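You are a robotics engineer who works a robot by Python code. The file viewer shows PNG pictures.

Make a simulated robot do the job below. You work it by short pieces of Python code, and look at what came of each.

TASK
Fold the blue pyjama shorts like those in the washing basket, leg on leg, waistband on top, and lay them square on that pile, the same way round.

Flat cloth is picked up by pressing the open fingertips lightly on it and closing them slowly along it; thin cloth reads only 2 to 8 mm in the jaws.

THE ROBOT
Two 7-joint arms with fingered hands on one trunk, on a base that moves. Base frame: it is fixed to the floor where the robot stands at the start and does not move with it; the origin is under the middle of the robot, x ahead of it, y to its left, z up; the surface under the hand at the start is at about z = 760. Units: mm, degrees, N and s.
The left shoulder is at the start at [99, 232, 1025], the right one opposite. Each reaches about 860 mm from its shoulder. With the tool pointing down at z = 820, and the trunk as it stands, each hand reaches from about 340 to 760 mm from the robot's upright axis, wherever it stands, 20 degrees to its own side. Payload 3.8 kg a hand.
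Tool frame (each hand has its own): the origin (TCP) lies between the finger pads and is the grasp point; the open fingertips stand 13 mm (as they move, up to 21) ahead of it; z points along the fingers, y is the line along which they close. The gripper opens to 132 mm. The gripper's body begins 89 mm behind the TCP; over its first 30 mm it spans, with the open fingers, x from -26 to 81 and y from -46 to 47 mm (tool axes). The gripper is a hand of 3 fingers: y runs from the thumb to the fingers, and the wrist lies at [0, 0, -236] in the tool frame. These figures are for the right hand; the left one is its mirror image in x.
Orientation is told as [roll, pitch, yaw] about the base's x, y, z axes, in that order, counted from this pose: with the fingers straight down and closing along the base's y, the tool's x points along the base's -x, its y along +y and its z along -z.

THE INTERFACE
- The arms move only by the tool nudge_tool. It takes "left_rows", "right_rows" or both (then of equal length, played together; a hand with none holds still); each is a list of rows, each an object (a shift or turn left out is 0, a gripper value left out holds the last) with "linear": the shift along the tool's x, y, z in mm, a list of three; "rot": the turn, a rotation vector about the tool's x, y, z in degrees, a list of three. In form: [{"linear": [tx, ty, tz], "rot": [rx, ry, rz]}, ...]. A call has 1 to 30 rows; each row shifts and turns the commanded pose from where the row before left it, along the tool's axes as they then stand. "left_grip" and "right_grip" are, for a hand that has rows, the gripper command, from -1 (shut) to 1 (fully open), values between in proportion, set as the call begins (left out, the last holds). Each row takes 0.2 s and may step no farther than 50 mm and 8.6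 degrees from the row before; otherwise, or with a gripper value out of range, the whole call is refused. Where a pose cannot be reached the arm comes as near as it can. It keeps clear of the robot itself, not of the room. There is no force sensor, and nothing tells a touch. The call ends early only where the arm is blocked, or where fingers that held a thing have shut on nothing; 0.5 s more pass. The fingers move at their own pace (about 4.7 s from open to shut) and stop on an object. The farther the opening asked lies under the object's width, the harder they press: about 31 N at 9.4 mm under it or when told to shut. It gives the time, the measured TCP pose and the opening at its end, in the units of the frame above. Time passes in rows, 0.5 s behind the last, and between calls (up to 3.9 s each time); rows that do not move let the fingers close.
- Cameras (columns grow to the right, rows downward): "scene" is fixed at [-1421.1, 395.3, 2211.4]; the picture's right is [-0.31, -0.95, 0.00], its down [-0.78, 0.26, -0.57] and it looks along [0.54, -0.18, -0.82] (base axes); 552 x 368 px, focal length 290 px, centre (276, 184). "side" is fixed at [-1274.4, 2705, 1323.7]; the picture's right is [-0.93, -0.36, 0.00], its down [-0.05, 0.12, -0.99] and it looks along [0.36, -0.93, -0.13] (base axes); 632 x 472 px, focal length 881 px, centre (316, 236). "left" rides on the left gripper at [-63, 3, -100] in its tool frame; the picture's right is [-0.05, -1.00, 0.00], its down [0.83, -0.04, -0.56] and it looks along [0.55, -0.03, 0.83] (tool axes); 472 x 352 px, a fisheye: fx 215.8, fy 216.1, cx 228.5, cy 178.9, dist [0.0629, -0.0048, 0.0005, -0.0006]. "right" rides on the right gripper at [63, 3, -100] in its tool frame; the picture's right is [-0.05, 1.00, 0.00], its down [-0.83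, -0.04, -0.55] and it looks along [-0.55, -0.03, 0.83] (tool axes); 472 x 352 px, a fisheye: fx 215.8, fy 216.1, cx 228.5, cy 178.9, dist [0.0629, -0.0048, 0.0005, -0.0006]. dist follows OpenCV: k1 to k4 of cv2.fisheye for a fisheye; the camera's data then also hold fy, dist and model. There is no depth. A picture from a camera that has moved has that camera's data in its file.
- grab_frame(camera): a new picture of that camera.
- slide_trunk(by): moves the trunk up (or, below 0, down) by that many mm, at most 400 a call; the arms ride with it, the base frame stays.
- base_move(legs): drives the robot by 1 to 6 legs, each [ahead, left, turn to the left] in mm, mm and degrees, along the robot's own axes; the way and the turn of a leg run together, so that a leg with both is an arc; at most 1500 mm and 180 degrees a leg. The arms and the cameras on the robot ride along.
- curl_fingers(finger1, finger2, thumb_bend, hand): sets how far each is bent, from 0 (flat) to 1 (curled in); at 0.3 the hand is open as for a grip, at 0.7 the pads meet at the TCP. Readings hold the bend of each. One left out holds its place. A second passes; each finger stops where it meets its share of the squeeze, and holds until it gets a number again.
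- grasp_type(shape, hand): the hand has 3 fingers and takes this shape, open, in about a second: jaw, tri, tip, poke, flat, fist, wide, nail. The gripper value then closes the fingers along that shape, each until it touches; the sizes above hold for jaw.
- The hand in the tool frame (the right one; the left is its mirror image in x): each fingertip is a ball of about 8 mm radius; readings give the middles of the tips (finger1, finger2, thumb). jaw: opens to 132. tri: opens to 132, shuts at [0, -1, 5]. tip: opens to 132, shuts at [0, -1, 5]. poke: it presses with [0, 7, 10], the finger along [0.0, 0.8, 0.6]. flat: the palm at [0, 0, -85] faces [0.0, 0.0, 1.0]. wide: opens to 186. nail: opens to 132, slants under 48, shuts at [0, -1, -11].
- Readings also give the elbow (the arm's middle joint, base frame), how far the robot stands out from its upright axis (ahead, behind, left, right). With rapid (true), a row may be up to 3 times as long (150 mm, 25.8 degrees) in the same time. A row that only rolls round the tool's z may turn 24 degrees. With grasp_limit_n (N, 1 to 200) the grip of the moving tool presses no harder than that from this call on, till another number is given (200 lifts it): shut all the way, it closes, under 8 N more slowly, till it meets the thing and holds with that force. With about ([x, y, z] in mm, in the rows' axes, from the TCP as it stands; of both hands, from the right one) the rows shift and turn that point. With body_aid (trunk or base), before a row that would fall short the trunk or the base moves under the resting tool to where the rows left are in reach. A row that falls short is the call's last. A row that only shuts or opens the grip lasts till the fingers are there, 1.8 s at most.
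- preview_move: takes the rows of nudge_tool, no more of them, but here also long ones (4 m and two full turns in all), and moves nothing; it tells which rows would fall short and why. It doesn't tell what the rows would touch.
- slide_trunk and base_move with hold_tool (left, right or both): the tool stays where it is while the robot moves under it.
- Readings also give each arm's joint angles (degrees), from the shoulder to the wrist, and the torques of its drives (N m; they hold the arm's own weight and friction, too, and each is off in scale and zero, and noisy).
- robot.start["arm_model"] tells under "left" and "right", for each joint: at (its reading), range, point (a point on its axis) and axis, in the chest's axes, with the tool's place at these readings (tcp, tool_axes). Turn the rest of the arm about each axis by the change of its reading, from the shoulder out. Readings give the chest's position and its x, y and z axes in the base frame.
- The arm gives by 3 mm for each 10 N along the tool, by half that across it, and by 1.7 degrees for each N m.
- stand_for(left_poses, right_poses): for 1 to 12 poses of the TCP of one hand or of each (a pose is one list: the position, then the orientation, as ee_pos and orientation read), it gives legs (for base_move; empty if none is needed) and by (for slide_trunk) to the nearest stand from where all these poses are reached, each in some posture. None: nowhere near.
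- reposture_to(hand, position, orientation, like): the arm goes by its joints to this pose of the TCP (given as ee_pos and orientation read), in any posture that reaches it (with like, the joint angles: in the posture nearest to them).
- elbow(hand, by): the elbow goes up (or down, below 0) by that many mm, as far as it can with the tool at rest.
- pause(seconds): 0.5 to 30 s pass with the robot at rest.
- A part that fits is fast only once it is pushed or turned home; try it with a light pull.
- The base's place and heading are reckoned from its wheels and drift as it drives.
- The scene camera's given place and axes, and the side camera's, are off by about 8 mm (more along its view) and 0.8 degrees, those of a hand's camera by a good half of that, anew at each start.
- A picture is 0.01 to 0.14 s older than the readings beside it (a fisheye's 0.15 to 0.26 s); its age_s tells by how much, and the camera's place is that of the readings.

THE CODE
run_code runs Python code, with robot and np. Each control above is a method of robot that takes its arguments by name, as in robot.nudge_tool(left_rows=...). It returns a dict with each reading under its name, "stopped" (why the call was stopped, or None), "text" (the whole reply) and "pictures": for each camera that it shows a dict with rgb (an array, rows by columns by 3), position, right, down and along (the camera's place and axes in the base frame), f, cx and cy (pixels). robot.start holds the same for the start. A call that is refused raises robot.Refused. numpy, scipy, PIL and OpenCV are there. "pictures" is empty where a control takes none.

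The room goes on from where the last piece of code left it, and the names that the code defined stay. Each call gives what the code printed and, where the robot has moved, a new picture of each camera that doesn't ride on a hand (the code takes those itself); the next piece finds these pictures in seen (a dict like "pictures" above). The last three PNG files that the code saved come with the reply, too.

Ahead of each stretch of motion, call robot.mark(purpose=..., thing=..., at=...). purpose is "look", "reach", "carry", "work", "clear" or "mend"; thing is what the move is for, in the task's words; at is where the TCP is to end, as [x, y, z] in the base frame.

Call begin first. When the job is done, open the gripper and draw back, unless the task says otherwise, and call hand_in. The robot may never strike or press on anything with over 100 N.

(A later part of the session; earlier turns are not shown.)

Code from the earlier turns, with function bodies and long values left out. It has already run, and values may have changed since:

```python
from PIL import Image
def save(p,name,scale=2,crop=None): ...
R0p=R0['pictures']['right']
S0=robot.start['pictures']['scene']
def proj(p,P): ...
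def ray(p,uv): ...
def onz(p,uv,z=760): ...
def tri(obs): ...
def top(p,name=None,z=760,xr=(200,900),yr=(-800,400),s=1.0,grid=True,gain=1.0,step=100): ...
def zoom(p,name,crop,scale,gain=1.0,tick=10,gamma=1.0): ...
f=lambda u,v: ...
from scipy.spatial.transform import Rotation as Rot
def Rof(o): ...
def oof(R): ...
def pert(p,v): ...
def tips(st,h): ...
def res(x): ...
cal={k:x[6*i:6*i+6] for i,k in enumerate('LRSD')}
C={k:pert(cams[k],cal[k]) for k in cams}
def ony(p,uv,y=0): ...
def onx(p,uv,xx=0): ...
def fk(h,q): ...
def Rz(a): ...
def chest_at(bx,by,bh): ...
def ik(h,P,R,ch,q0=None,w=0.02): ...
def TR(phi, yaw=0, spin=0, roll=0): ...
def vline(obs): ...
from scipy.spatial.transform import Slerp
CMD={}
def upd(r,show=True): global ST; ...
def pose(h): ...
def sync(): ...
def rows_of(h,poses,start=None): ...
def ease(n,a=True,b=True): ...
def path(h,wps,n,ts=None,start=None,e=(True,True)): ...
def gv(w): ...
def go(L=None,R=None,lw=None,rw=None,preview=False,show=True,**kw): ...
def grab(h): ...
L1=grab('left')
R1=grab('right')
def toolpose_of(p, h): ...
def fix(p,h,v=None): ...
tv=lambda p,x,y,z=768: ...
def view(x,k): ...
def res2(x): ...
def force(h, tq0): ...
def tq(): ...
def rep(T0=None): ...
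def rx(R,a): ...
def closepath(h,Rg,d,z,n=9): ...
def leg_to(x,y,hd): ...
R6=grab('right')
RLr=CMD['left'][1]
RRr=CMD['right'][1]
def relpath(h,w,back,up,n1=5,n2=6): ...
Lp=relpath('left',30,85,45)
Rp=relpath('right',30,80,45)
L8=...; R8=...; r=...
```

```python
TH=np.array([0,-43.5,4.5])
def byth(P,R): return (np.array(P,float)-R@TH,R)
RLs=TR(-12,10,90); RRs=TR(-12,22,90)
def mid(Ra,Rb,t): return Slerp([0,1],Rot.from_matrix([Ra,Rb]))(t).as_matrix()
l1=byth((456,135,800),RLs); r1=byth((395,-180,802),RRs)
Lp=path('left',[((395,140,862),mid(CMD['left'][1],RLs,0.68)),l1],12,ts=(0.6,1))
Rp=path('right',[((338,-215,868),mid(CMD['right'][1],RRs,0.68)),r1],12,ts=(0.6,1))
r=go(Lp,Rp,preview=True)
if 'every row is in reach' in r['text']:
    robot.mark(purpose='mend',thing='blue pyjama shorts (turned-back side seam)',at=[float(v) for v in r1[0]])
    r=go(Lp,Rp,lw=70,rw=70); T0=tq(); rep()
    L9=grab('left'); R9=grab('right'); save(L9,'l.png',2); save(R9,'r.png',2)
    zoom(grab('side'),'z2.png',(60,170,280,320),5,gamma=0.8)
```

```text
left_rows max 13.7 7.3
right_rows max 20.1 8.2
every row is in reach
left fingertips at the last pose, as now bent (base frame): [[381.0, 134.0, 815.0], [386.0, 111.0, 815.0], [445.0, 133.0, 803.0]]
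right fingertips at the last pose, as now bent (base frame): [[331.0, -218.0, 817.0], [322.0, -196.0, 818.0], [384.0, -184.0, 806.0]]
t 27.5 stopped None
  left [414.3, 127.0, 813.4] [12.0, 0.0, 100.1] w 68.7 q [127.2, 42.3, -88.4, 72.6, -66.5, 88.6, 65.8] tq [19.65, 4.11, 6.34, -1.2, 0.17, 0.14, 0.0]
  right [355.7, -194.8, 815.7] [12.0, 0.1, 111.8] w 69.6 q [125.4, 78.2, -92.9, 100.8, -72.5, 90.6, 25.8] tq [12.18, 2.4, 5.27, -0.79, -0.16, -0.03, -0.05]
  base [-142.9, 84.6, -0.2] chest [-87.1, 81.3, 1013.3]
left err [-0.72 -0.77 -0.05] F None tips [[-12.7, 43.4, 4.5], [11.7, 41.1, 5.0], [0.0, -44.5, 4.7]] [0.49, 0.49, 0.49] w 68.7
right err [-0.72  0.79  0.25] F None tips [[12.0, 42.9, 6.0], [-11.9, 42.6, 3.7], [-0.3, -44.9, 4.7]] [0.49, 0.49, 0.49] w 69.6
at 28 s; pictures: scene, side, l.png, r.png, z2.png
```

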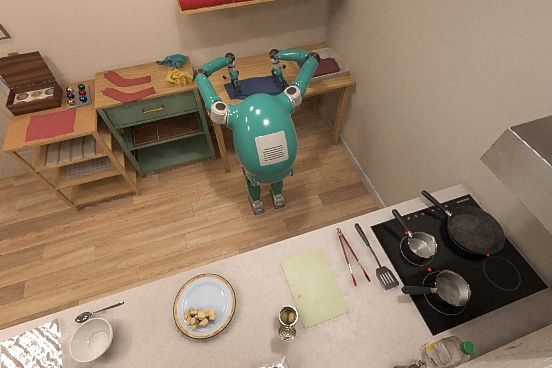

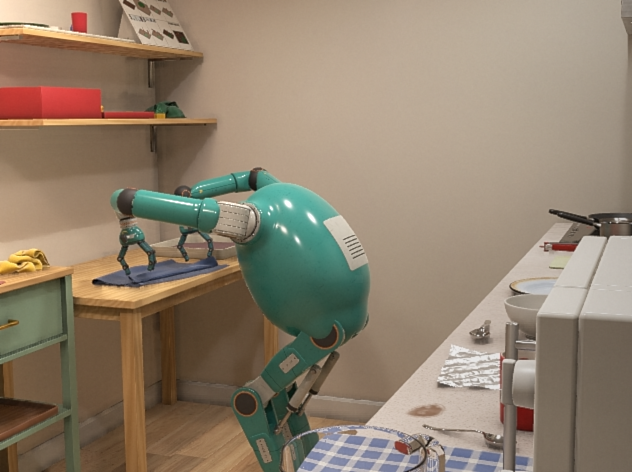

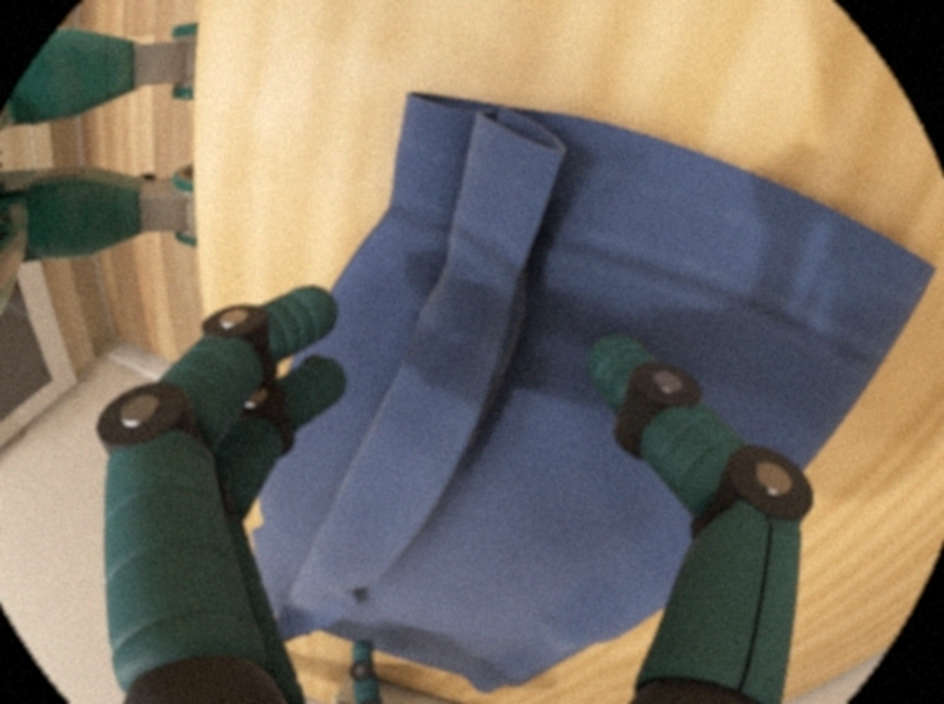

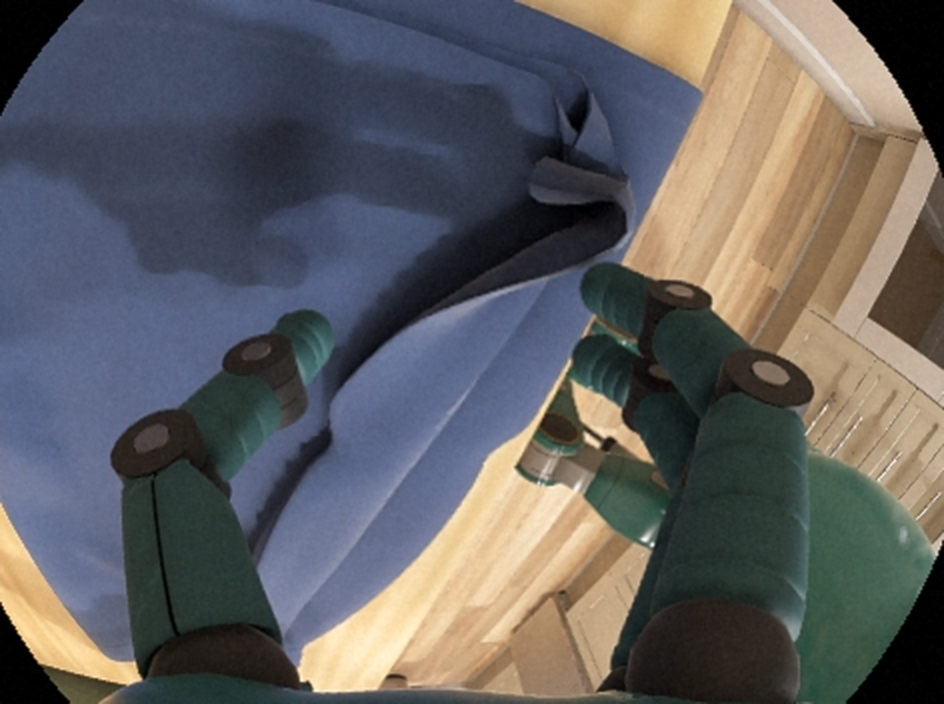

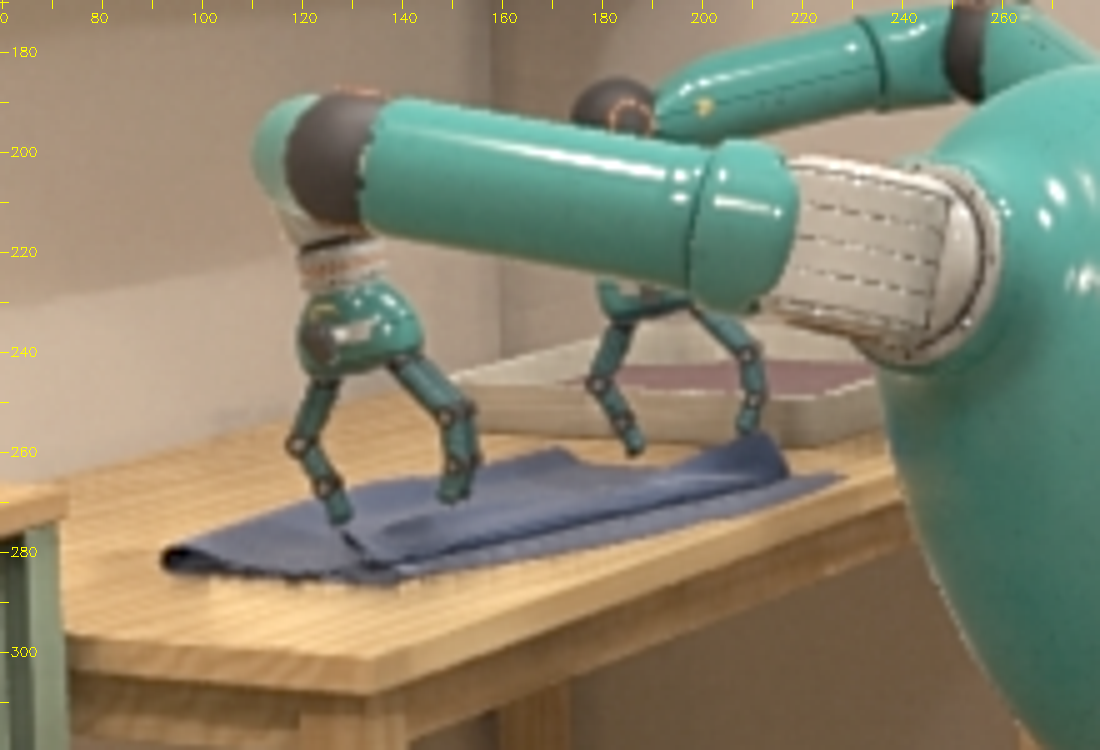

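```python
Lp=path('left',[byth((449,135,782),RLs),byth((420,130,780.5),RLs),byth((335,116,780),RLs),byth((312,112,812),RLs)],15,ts=(0.2,0.36,0.82,1))
Rp=path('right',[byth((386,-186,781),RRs),byth((355,-199,779.5),RRs),byth((274,-234,779),RRs),byth((255,-242,812),RRs)],15,ts=(0.2,0.36,0.82,1))
r=go(Lp,Rp,preview=True)
if 'every row is in reach' in r['text']:
    r=go(Lp,Rp)
    L10=grab('left'); R10=grab('right'); save(L10,'l.png',2); save(R10,'r.png',2)
    zoom(grab('side'),'z2.png',(60,170,280,320),5,gamma=0.8)
```

```text
left_rows max 17.8 0.0
right_rows max 19.6 0.0
every row is in reach
left fingertips at the last pose, as now bent (base frame): [[226.0, 109.0, 830.0], [231.0, 86.0, 829.0], [312.0, 112.0, 813.0]]
right fingertips at the last pose, as now bent (base frame): [[180.0, -285.0, 829.0], [172.0, -262.0, 830.0], [255.0, -242.0, 813.0]]
t 31.0 stopped None
  left [270.2, 105.0, 825.7] [12.0, 0.0, 100.1] w 69.3 q [130.6, 50.1, -87.2, 107.9, -65.8, 79.8, 92.4] tq [16.2, 2.37, 6.91, -1.33, 0.28, 0.13, -0.09]
  right [215.9, -256.9, 825.3] [11.9, 0.0, 111.9] w 69.6 q [125.0, 104.7, -92.1, 130.5, -73.4, 90.4, 29.1] tq [5.76, 0.47, 4.41, -0.67, -0.04, 0.13, 0.0]
  base [-142.9, 84.7, -0.2] chest [-87.2, 81.5, 1014.5]
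at 31 s; pictures: scene, side, l.png, r.png, z2.png
```

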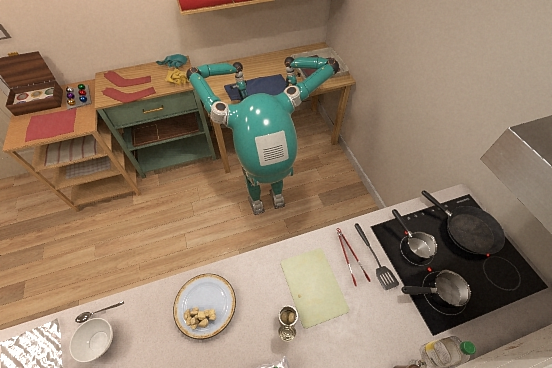

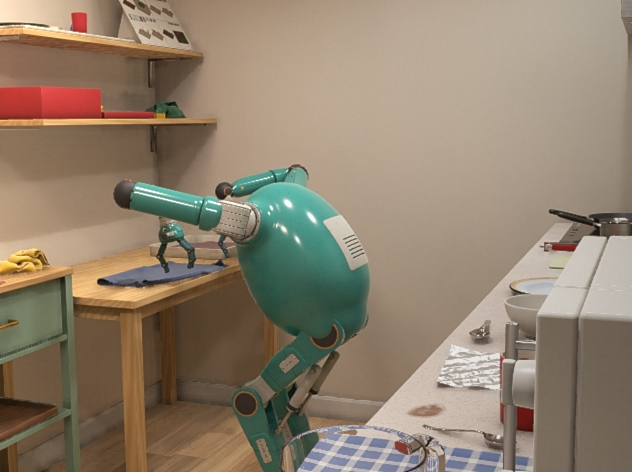

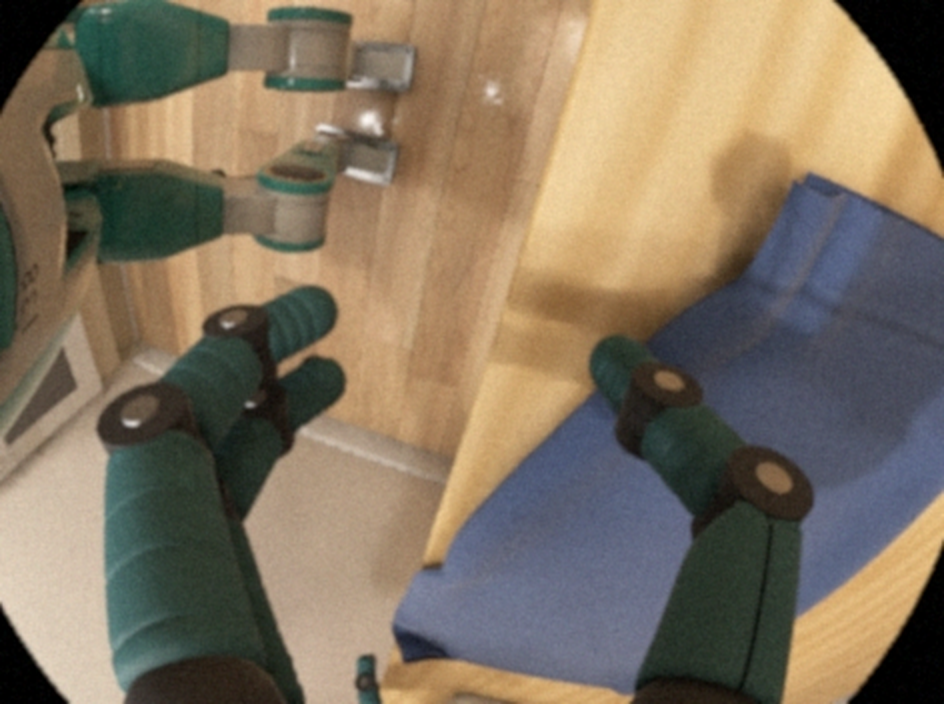

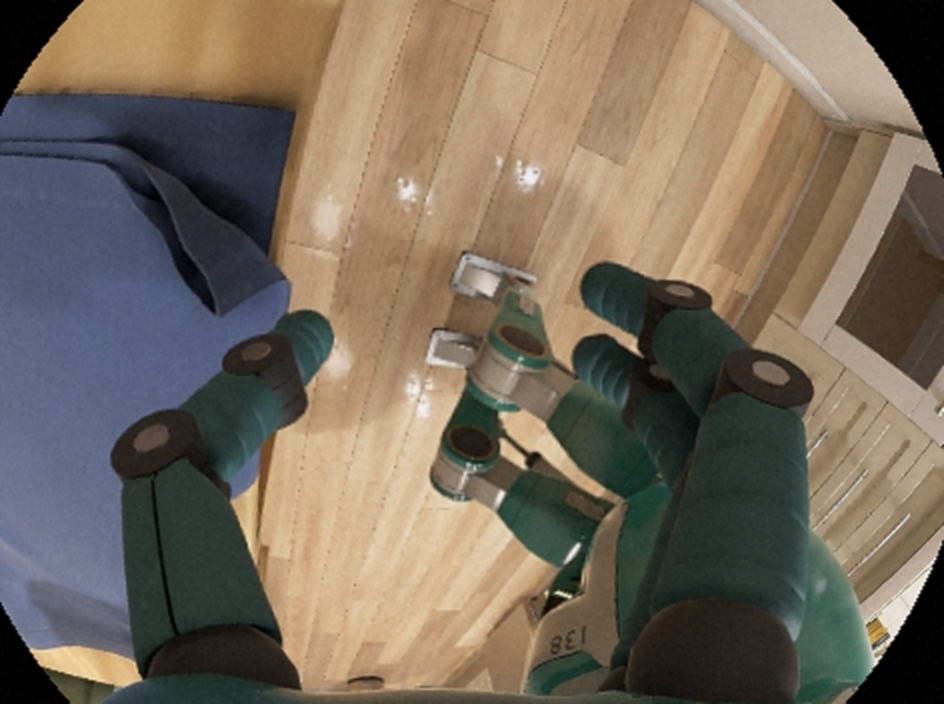

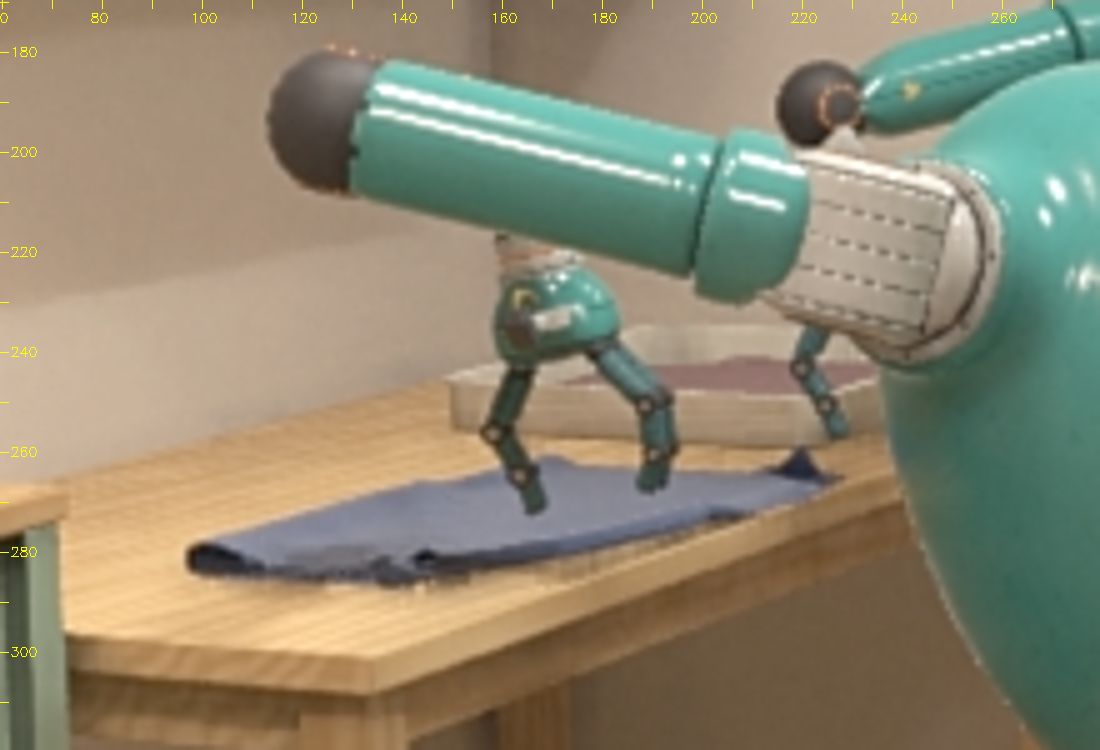

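```python
top(fix(L10,'left'),'tl.png',z=772,xr=(230,650),yr=(-380,280),s=1.8,step=50); top(fix(R10,'right'),'tr.png',z=769,xr=(230,650),yr=(-380,280),s=1.8,step=50)
zoom(grab('scene'),'z3.png',(205,50,325,115),10,gamma=0.7,tick=5)
print(tri([(fix(R10,'right'),(108.5,157.5)),(C['D'],(220,259.3))]))
```

```text
(array([ 281.84, -237.44,  805.48]), [array([ 0.2, -0.1]), array([-0.1, -0. ])])
at 31 s; pictures: tl.png, tr.png, z3.png
```

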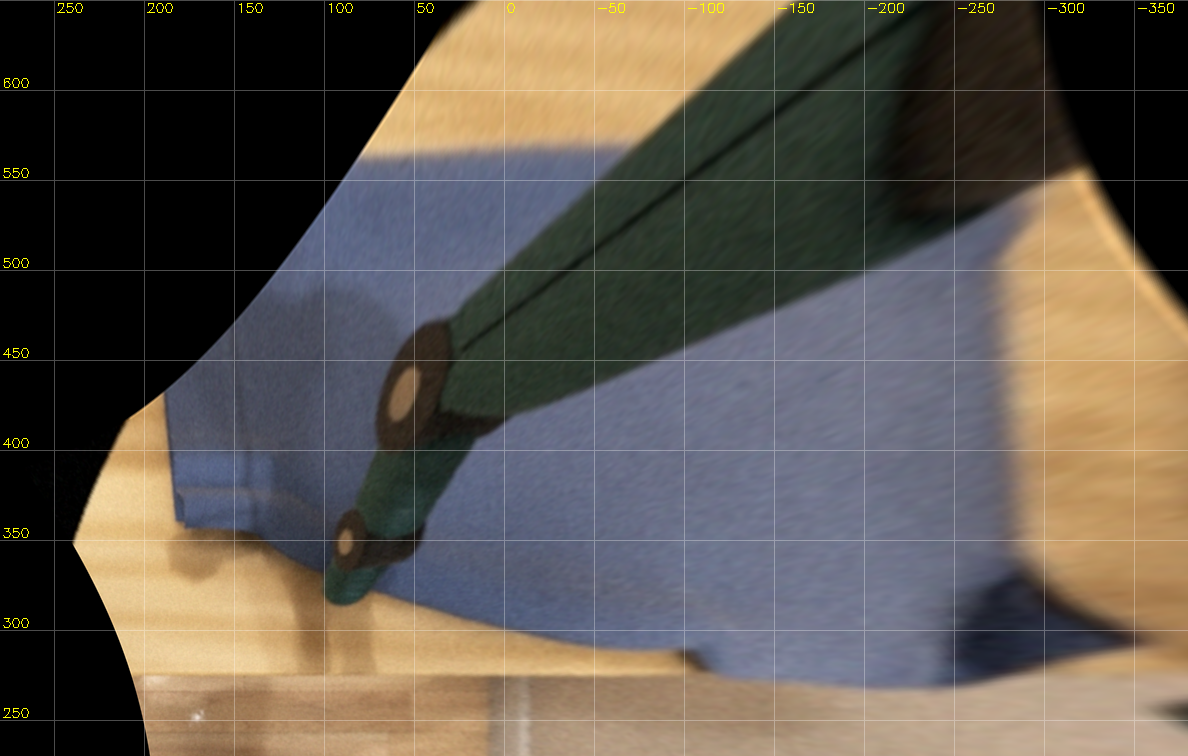

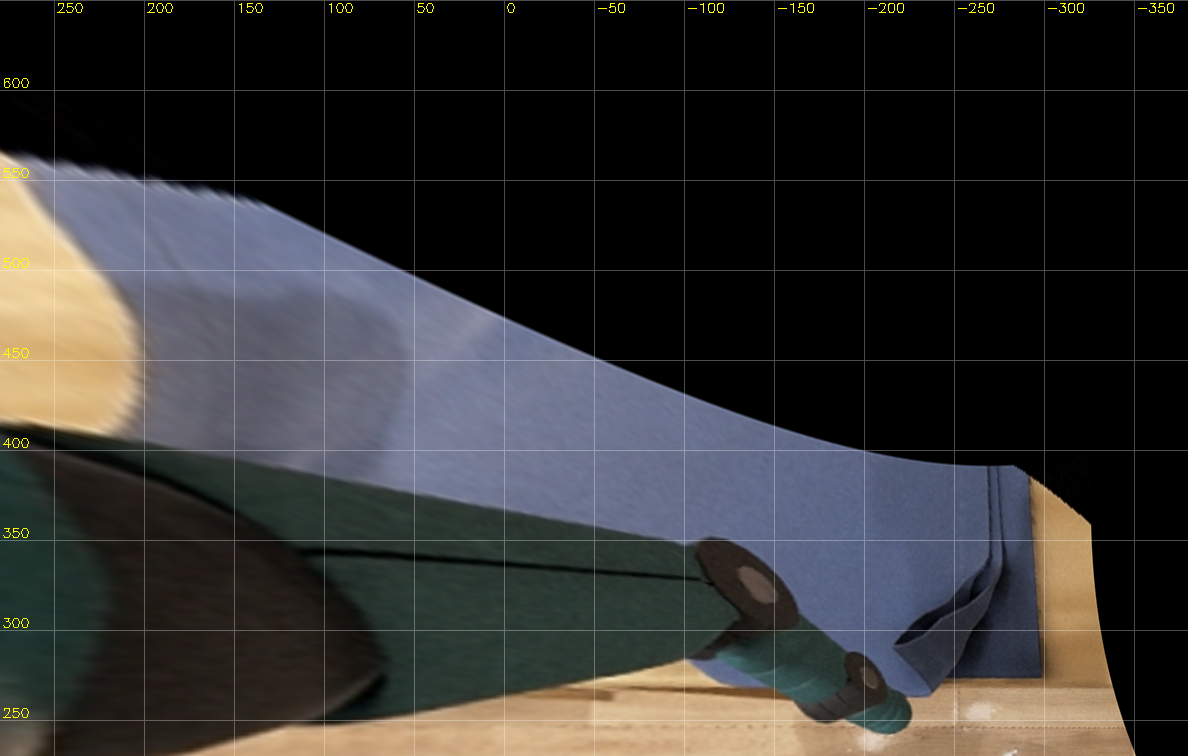

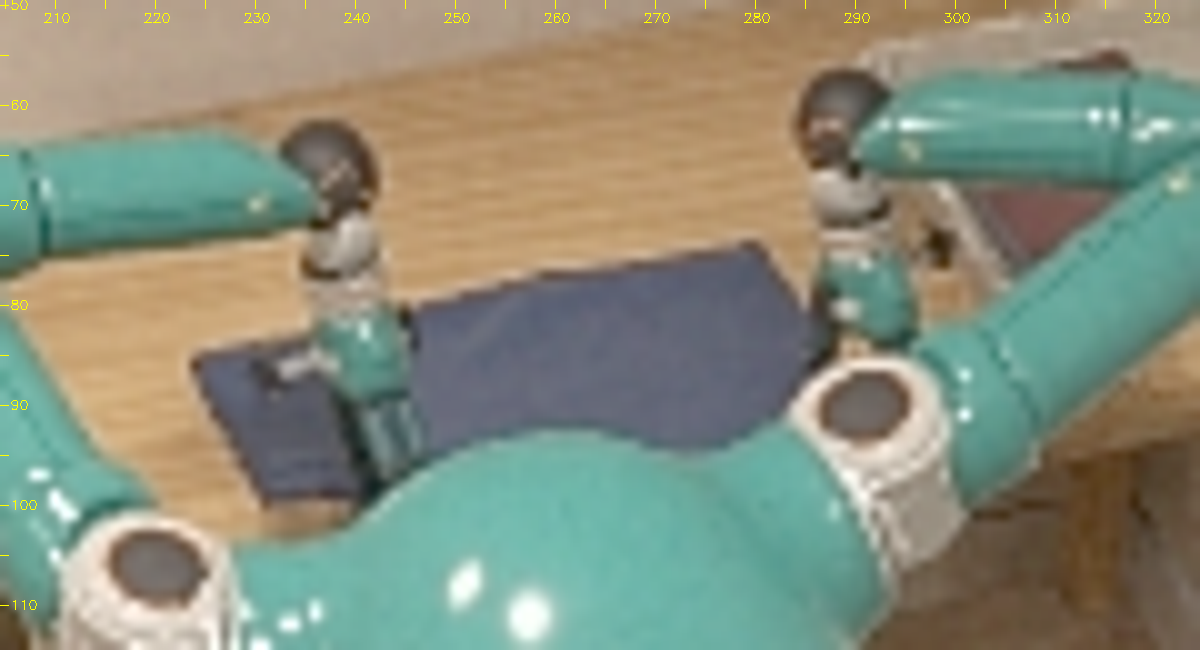

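```python
R0c=fix(R0p,'right'); R1c=fix(R1,'right'); R6c=fix(R6,'right'); L1c=fix(L1,'left')
print('red waist left',tri([(R0c,(149.5,208.5)),(R1c,tv(R1,670,-470))]))
print('with R6',tri([(R0c,(149.5,208.5)),(R1c,tv(R1,670,-470)),(R6c,(93.5,15.5))]))
print('band line left',tri([(R0c,(141,191.5)),(R1c,tv(R1,627,-472))]))
S1=grab('scene'); 
a=top(R0c,None,z=797,xr=(320,760),yr=(-830,-380),s=1.4,step=50); b=top(pert(S0,cal['S']),None,z=797,xr=(320,760),yr=(-830,-380),s=1.4,step=50,gain=1.5)
Image.fromarray(np.hstack([a,b])).save('t.png')
zoom(R1,'z1.png',(0,0,160,180),6,gamma=0.8)
zoom(R6,'z2.png',(20,0,160,70),8,gamma=0.8)
```

```text
red waist left (array([ 668.31, -452.3 ,  793.33]), [array([-0., -0.]), array([0., 0.])])
with R6 (array([ 670.63, -455.47,  787.55]), [array([-0.4, -1.2]), array([0.8, 0.3]), array([-1.3,  0.6])])
band line left (array([ 628.82, -454.49,  794.88]), [array([ 0.7, -0.6]), array([-1. ,  0.4])])
at 31 s; pictures: t.png, z1.png, z2.png
```

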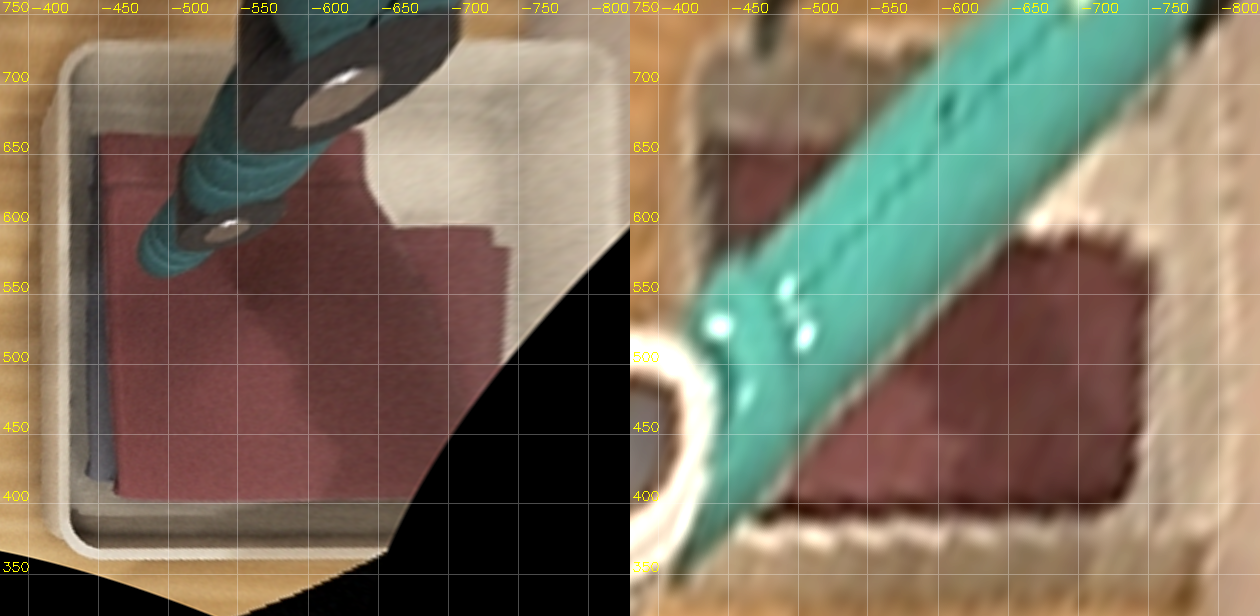

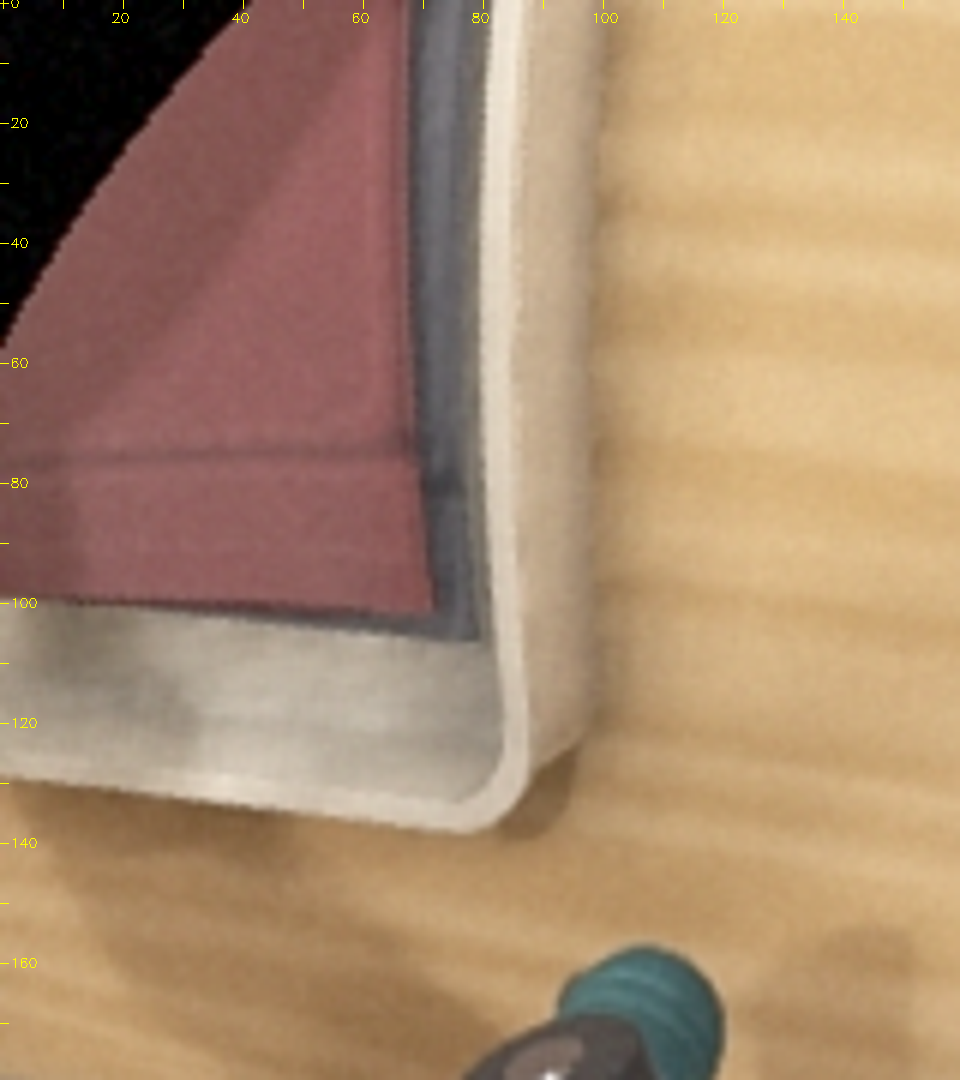

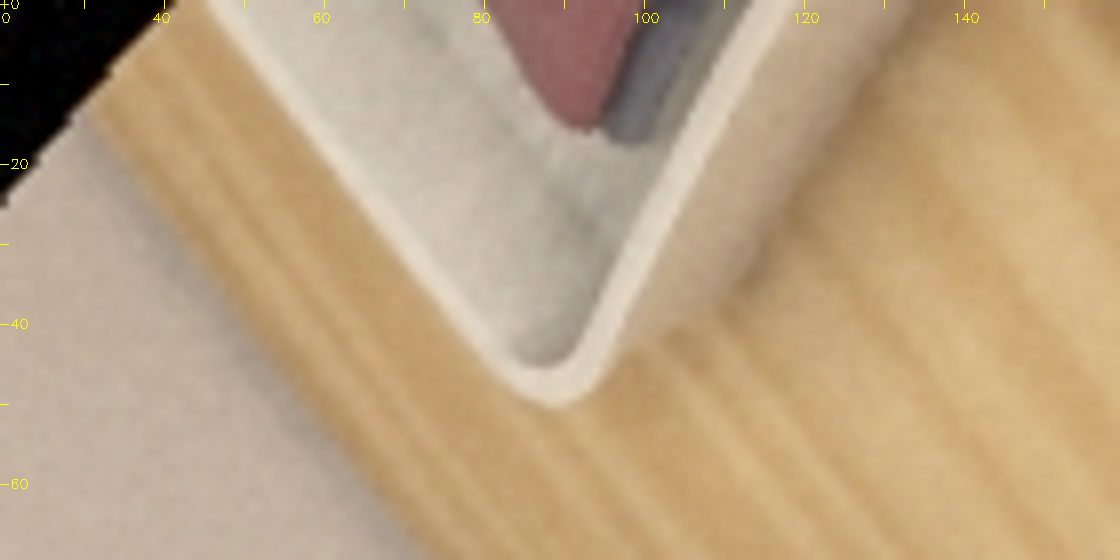

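```python
def segd(a0,a1,b0,b1):
    t=np.linspace(0,1,25)[:,None]; A=a0+(a1-a0)*t; B=b0+(b1-b0)*t
    return np.linalg.norm(A[:,None]-B[None],axis=-1).min()
def test(base,lp,rp,q7=(0,120)):
    ch=chest_at(*base); o={}
    for h,(P,R),j in(('left',lp,q7[0]),('right',rp,q7[1])):
        q0=np.array([128,55,-90,90,-72,88,j]) if h=='left' else np.array([128,75,-92,90,-72,88,j])
        q,e,el=ik(h,P,R,ch,q0); o[h]=(el,np.array(P)-236*R[:,2],np.array(P,float)); print('  ',h,q.round(0),round(e,1),el.round(0))
    a,b=o['left'],o['right']
    print('   fore-fore',segd(a[0],a[1],b[0],b[1]).round(0),'lfore-rhand',segd(a[0],a[1],b[1],b[2]).round(0),'rfore-lhand',segd(b[0],b[1],a[1],a[2]).round(0))
Y4=TR(0,0,4)
for base in [(-20,150,0),(0,120,0),(0,100,10),(-40,85,10),(-30,150,5)]:
    print('pick',base); test(base,((519,165,783),Y4),((389,157,783),Y4))
for base in [(0,-150,0),(0,-220,0),(-20,-100,-15),(0,-180,-10)]:
    print('release',base); test(base,((547,-285,795),Y4),((417,-293,795),Y4))
    print('pick3',base); test(base,((540,-100,790),Y4),((335,-112,790),Y4))
```

```text
pick (-20, 150, 0)
   left [126.  42. -89.  87. -80.  80. -15.] 0.0 [ 397.  434. 1067.]
   right [ 160.   33. -125.  113.  -56.   44.  169.] 0.1 [ 338.  -58. 1221.]
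   fore-fore 122.0 lfore-rhand 122.0 rfore-lhand 130.0
pick (0, 120, 0)
   left [126.  48. -89.  96. -81.  79. -12.] 0.0 [ 409.  438. 1071.]
   right [ 164.   26. -127.  112.  -50.   41.  169.] 0.0 [ 341.  -47. 1233.]
   fore-fore 124.0 lfore-rhand 124.0 rfore-lhand 130.0
pick (0, 100, 10)
   left [127.  36. -88.  86. -80.  80. -21.] 0.0 [ 371.  421. 1066.]
   right [ 167.   31. -134.  116.  -45.   36.  169.] 5.9 [ 363.  -32. 1247.]
   fore-fore 117.0 lfore-rhand 117.0 rfore-lhand 130.0
pick (-40, 85, 10)
   left [127.  34. -89.  75. -79.  81. -29.] 0.0 [ 333.  396. 1060.]
   right [ 162.   32. -132.  109.  -49.   42.  169.] 0.0 [ 341.  -52. 1228.]
   fore-fore 107.0 lfore-rhand 107.0 rfore-lhand 130.0
pick (-30, 150, 5)
   left [127.  33. -89.  77. -79.  81. -21.] 0.0 [ 370.  421. 1062.]
   right [ 162.   37. -131.  116.  -55.   41.  169.] 0.1 [ 339.  -48. 1231.]
   fore-fore 117.0 lfore-rhand 117.0 rfore-lhand 130.0
release (0, -150, 0)
   left [131.  14. -88.  54. -76.  84. -19.] 0.0 [ 404.  -24. 1057.]
   right [128.  71. -92. 127. -82.  76. 168.] 0.0 [ 349. -576. 1099.]
   fore-fore 118.0 lfore-rhand 118.0 rfore-lhand 130.0
pick3 (0, -150, 0)
   left [126.  48. -89.  91. -80.  80. -17.] 0.0 [ 409.  165. 1073.]
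   right [ 167.   26. -125.  117.  -45.   39.  169.] 13.2 [ 329. -312. 1245.]
   fore-fore 190.0 lfore-rhand 190.0 rfore-lhand 205.0
release (0, -220, 0)
   left [129.  28. -88.  72. -78.  82. -16.] 0.0 [ 420.  -17. 1067.]
   right [ 155.   52. -121.  121.  -68.   53.  169.] 0.1 [ 360. -533. 1201.]
   fore-fore 121.0 lfore-rhand 121.0 rfore-lhand 130.0
pick3 (0, -220, 0)
   left [124.  59. -89.  97. -80.  80. -21.] 0.0 [ 388.  153. 1075.]
   right [ 167.   15. -121.  105.  -39.   43.  169.] 9.5 [ 318. -326. 1231.]
   fore-fore 182.0 lfore-rhand 182.0 rfore-lhand 205.0
release (-20, -100, -15)
   left [129.  29. -90.  62. -77.  83. -11.] 0.0 [ 440.   -7. 1062.]
   right [129.  56. -91. 110. -80.  77. 151.] 0.0 [ 267. -544. 1093.]
   fore-fore 124.0 lfore-rhand 124.0 rfore-lhand 130.0
pick3 (-20, -100, -15)
   left [124.  62. -90.  99. -80.  79.  -9.] 0.0 [ 446.  179. 1078.]
   right [ 160.   24. -114.  111.  -59.   49.  169.] 0.0 [ 282. -340. 1212.]
   fore-fore 198.0 lfore-rhand 198.0 rfore-lhand 205.0
release (0, -180, -10)
   left [128.  37. -89.  79. -78.  81.  -8.] 0.0 [ 457.   -2. 1071.]
   right [130.  51. -91. 115. -81.  76. 166.] 0.0 [ 337. -574. 1097.]
   fore-fore 127.0 lfore-rhand 127.0 rfore-lhand 130.0
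pick3 (0, -180, -10)
   left [124.  68. -90. 106. -81.  78. -13.] 0.0 [ 426.  171. 1081.]
   right [ 167.   14. -116.  106.  -45.   43.  169.] 1.9 [ 293. -328. 1228.]
   fore-fore 194.0 lfore-rhand 194.0 rfore-lhand 205.0
at 31 s; pictures: none, as the robot has not moved
```

```python
Ra=TR(-12,40,90); Rb=TR(-12,56,90); Rc=TR(-12,62,90)
Rp=path('right',[byth((278,-222,830),Ra),byth((308,-208,812),Rb),byth((305,-219,780),Rc),byth((273,-283,777.5),Rc),byth((268,-297,822),Rc)],18,ts=(0.18,0.34,0.5,0.82,1))
r=go(None,Rp,preview=True)
if 'every row is in reach' in r['text']:
    robot.mark(purpose='mend',thing='blue pyjama shorts (standing hem corner)',at=[float(v) for v in Rp[-1][0]])
    r=go(None,Rp)
    R11=grab('right'); save(R11,'r.png',2)
    zoom(grab('side'),'z2.png',(60,170,280,320),5,gamma=0.8)
    top(fix(R11,'right'),'tr.png',z=769,xr=(230,650),yr=(-380,280),s=1.8,step=50)
```

```text
right_rows max 21.8 6.5
every row is in reach
right fingertips at the last pose, as now bent (base frame): [[238.0, -377.0, 839.0], [217.0, -366.0, 840.0], [268.0, -296.0, 823.0]]
t 35.1 stopped None
  left [270.3, 104.9, 825.5] [12.0, 0.0, 100.1] w 69.3 q [130.7, 50.1, -87.1, 107.8, -65.7, 79.9, 92.3] tq [16.46, 2.93, 6.55, -1.67, 0.21, 0.12, 0.01]
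  right [246.8, -333.6, 835.9] [11.8, 0.2, 152.0] w 70.2 q [122.1, 110.4, -89.3, 124.7, -82.1, 93.2, -21.7] tq [5.13, 0.71, 4.75, -1.38, -0.26, 0.09, -0.04]
  base [-142.9, 84.7, -0.2] chest [-87.1, 81.5, 1013.3]
at 35 s; pictures: scene, side, r.png, z2.png, tr.png
```

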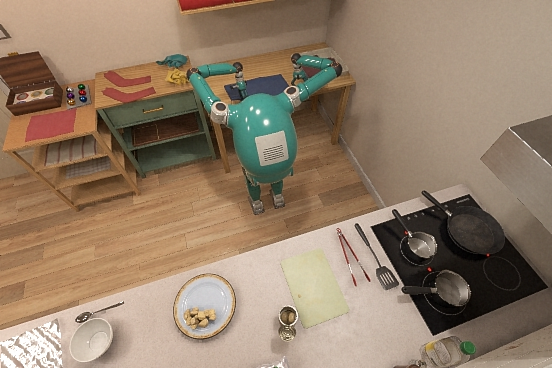

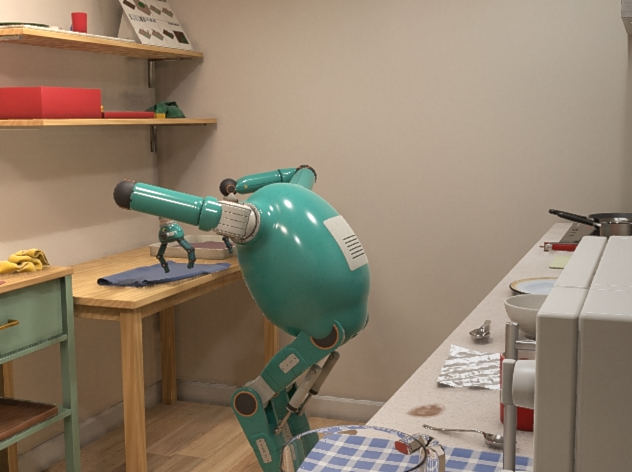

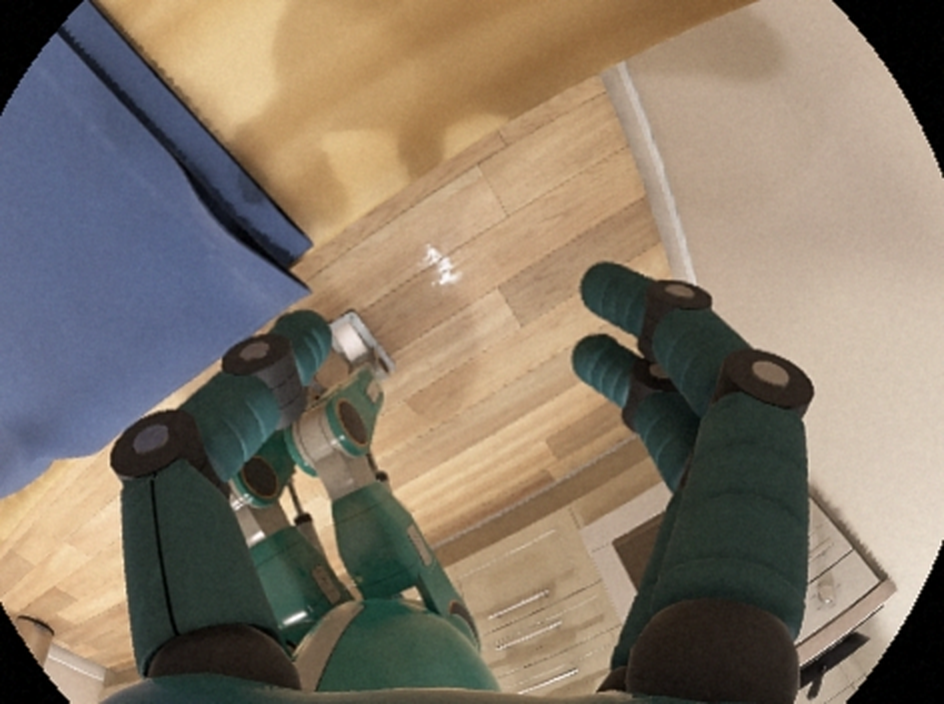

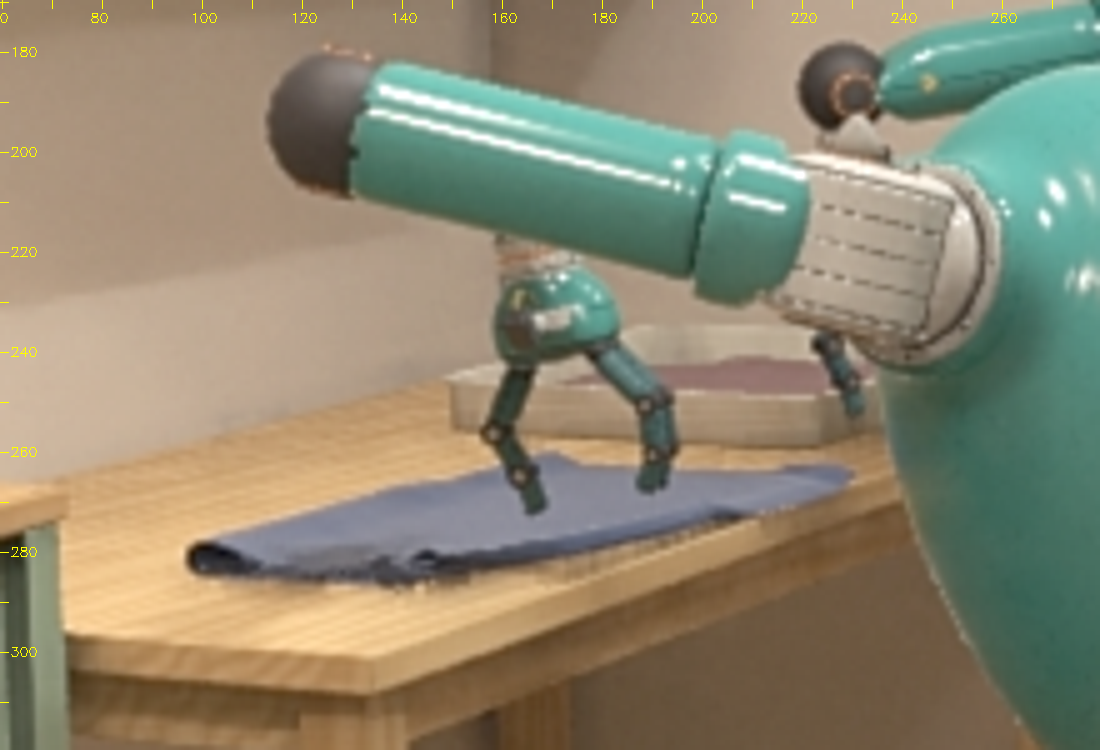

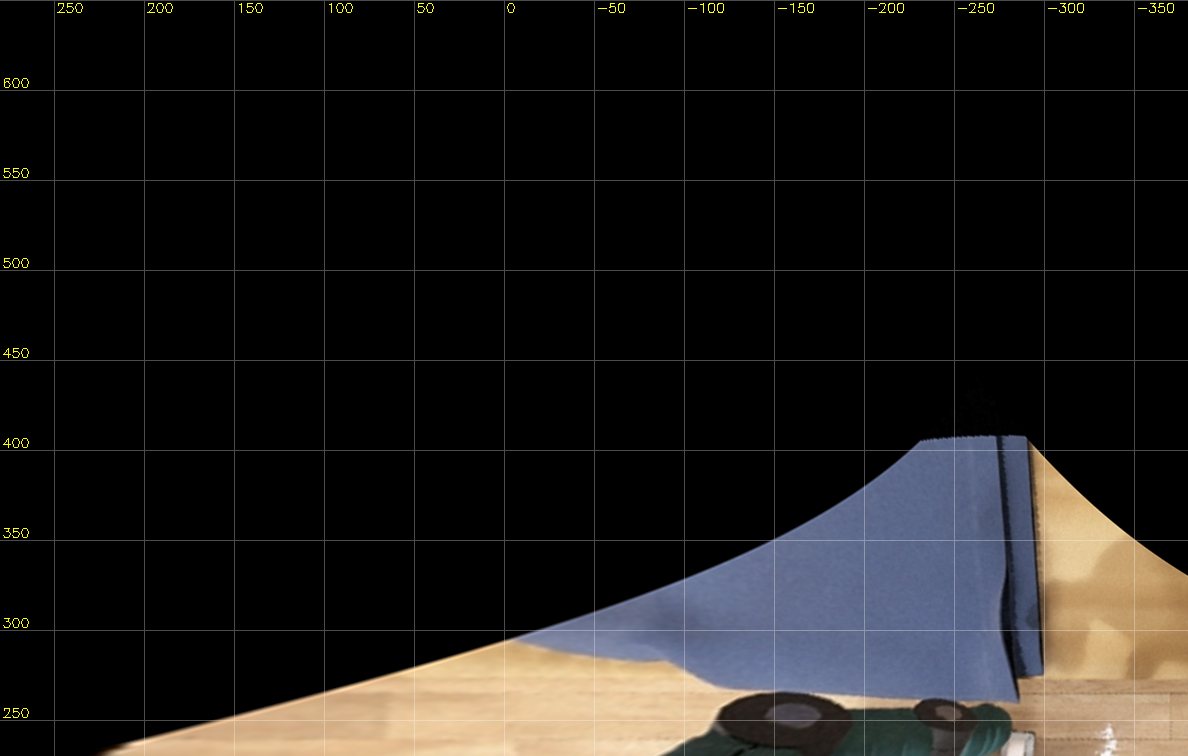

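```python
Y184=TR(0,0,184)
for base in [(-40,100,0),(-20,120,0)]:
    print('pick',base); test(base,((524,165,783),Y4),((384,157,783),Y184),(0,0))
for base in [(-20,-170,0),(0,-200,0),(-10,-230,0)]:
    print('release',base); test(base,((552,-285,795),Y4),((412,-293,795),Y184),(0,0))
    print('sweep end',base); test(base,((552,-370,795),Y4),((412,-378,795),Y184),(0,0))
    print('pick3',base); test(base,((540,-110,790),Y4),((335,-122,790),Y184),(0,0))
for base in [(-10,-420,-20),(0,-400,-30),(-40,-450,-15)]:
    print('hang',base); test(base,((650,-495,1020),TR(30,1,90)),((650,-695,1020),TR(30,1,-90)),(90,-130))
    print('laid',base); test(base,((455,-495,820),TR(10,1,90)),((455,-695,820),TR(10,1,-90)),(90,-130))
```

```text
pick (-40, 100, 0)
   left [125.  48. -89.  86. -80.  80. -22.] 0.0 [ 370.  417. 1067.]
   right [130.  34. -88. 102. -81.  78.   1.] 0.0 [ 379. -136. 1078.]
   fore-fore 124.0 lfore-rhand 124.0 rfore-lhand 140.0
pick (-20, 120, 0)
   left [126.  47. -89.  90. -80.  80. -17.] 0.0 [ 392.  429. 1068.]
   right [130.  38. -88. 110. -82.  77.   4.] 0.0 [ 398. -135. 1081.]
   fore-fore 129.0 lfore-rhand 129.0 rfore-lhand 140.0
release (-20, -170, 0)
   left [131.  15. -89.  50. -76.  84. -24.] 0.0 [ 387.  -37. 1054.]
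   right [126.  67. -89. 123. -82.  78. -12.] 0.0 [ 344. -578. 1090.]
   fore-fore 121.0 lfore-rhand 121.0 rfore-lhand 140.0
sweep end (-20, -170, 0)
   left [133.  -9. -90.  11. -73.  86. -38.] 10.3 [ 319. -156. 1027.]
   right [124.  82. -91. 126. -82.  77. -24.] 0.0 [ 287. -642. 1093.]
   fore-fore 101.0 lfore-rhand 101.0 rfore-lhand 140.0
pick3 (-20, -170, 0)
   left [126.  48. -89.  87. -80.  80. -21.] 0.0 [ 390.  145. 1070.]
   right [132.  35. -87. 116. -82.  77.  14.] 0.0 [ 397. -408. 1089.]
   fore-fore 183.0 lfore-rhand 183.0 rfore-lhand 203.0
release (0, -200, 0)
   left [130.  24. -88.  66. -77.  83. -17.] 0.0 [ 417.  -20. 1064.]
   right [127.  62. -88. 124. -82.  78.  -5.] 0.0 [ 378. -584. 1091.]
   fore-fore 129.0 lfore-rhand 129.0 rfore-lhand 140.0
sweep end (0, -200, 0)
   left [132.   4. -88.  38. -75.  85. -25.] 0.0 [ 382. -124. 1047.]
   right [125.  78. -90. 130. -83.  77. -16.] 0.0 [ 323. -657. 1094.]
   fore-fore 120.0 lfore-rhand 120.0 rfore-lhand 140.0
pick3 (0, -200, 0)
   left [125.  54. -89.  95. -80.  80. -19.] 0.0 [ 398.  149. 1074.]
   right [133.  29. -86. 114. -82.  77.  18.] 0.0 [ 415. -403. 1090.]
   fore-fore 186.0 lfore-rhand 186.0 rfore-lhand 201.0
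release (-10, -230, 0)
   left [129.  29. -89.  69. -78.  82. -19.] 0.0 [ 410.  -24. 1065.]
   right [128.  56. -88. 119. -82.  78.  -4.] 0.0 [ 383. -585. 1089.]
   fore-fore 127.0 lfore-rhand 127.0 rfore-lhand 140.0
sweep end (-10, -230, 0)
   left [131.  11. -89.  46. -76.  85. -24.] 0.0 [ 388. -121. 1052.]
   right [126.  72. -89. 126. -83.  78. -13.] 0.0 [ 337. -661. 1092.]
   fore-fore 122.0 lfore-rhand 122.0 rfore-lhand 140.0
pick3 (-10, -230, 0)
   left [124.  58. -89.  95. -80.  80. -23.] 0.0 [ 380.  138. 1074.]
   right [134.  24. -87. 106. -81.  77.  15.] 0.0 [ 402. -407. 1088.]
   fore-fore 180.0 lfore-rhand 180.0 rfore-lhand 202.0
hang (-10, -420, -20)
   left [147.  59. -90.  86. -92.  90.  78.] 0.0 [ 447. -214. 1179.]
   right [ 143.   44.  -86.   61.  -82.   74. -152.] 0.0 [ 264. -812. 1158.]
   fore-fore 200.0 lfore-rhand 200.0 rfore-lhand 200.0
laid (-10, -420, -20)
   left [131.  59. -89. 120. -88.  82. 110.] 0.0 [ 475. -208. 1106.]
   right [ 128.   62.  -89.  108.  -86.   74. -127.] 0.0 [ 211. -911. 1097.]
   fore-fore 200.0 lfore-rhand 200.0 rfore-lhand 200.0
hang (0, -400, -30)
   left [146.  71. -89.  96. -93.  96.  84.] 0.0 [ 488. -206. 1171.]
   right [ 144.   28.  -85.   44.  -78.   74. -163.] 0.0 [ 249. -758. 1151.]
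   fore-fore 200.0 lfore-rhand 200.0 rfore-lhand 200.0
laid (0, -400, -30)
   left [130.  69. -89. 128. -88.  83. 118.] 0.0 [ 514. -219. 1108.]
   right [ 129.   51.  -88.   99.  -85.   74. -134.] 0.0 [ 185. -884. 1093.]
   fore-fore 200.0 lfore-rhand 200.0 rfore-lhand 200.0
hang (-40, -450, -15)
   left [146.  54. -91.  77. -92.  86.  69.] 0.0 [ 402. -232. 1176.]
   right [ 143.   44.  -87.   58.  -83.   75. -150.] 0.0 [ 267. -818. 1157.]
   fore-fore 200.0 lfore-rhand 200.0 rfore-lhand 200.0
laid (-40, -450, -15)
   left [130.  58. -89. 114. -88.  81. 101.] 0.0 [ 427. -201. 1103.]
   right [ 128.   63.  -89.  107.  -87.   75. -124.] 0.0 [ 222. -921. 1097.]
   fore-fore 200.0 lfore-rhand 200.0 rfore-lhand 200.0
at 35 s; pictures: none, as the robot has not moved
```

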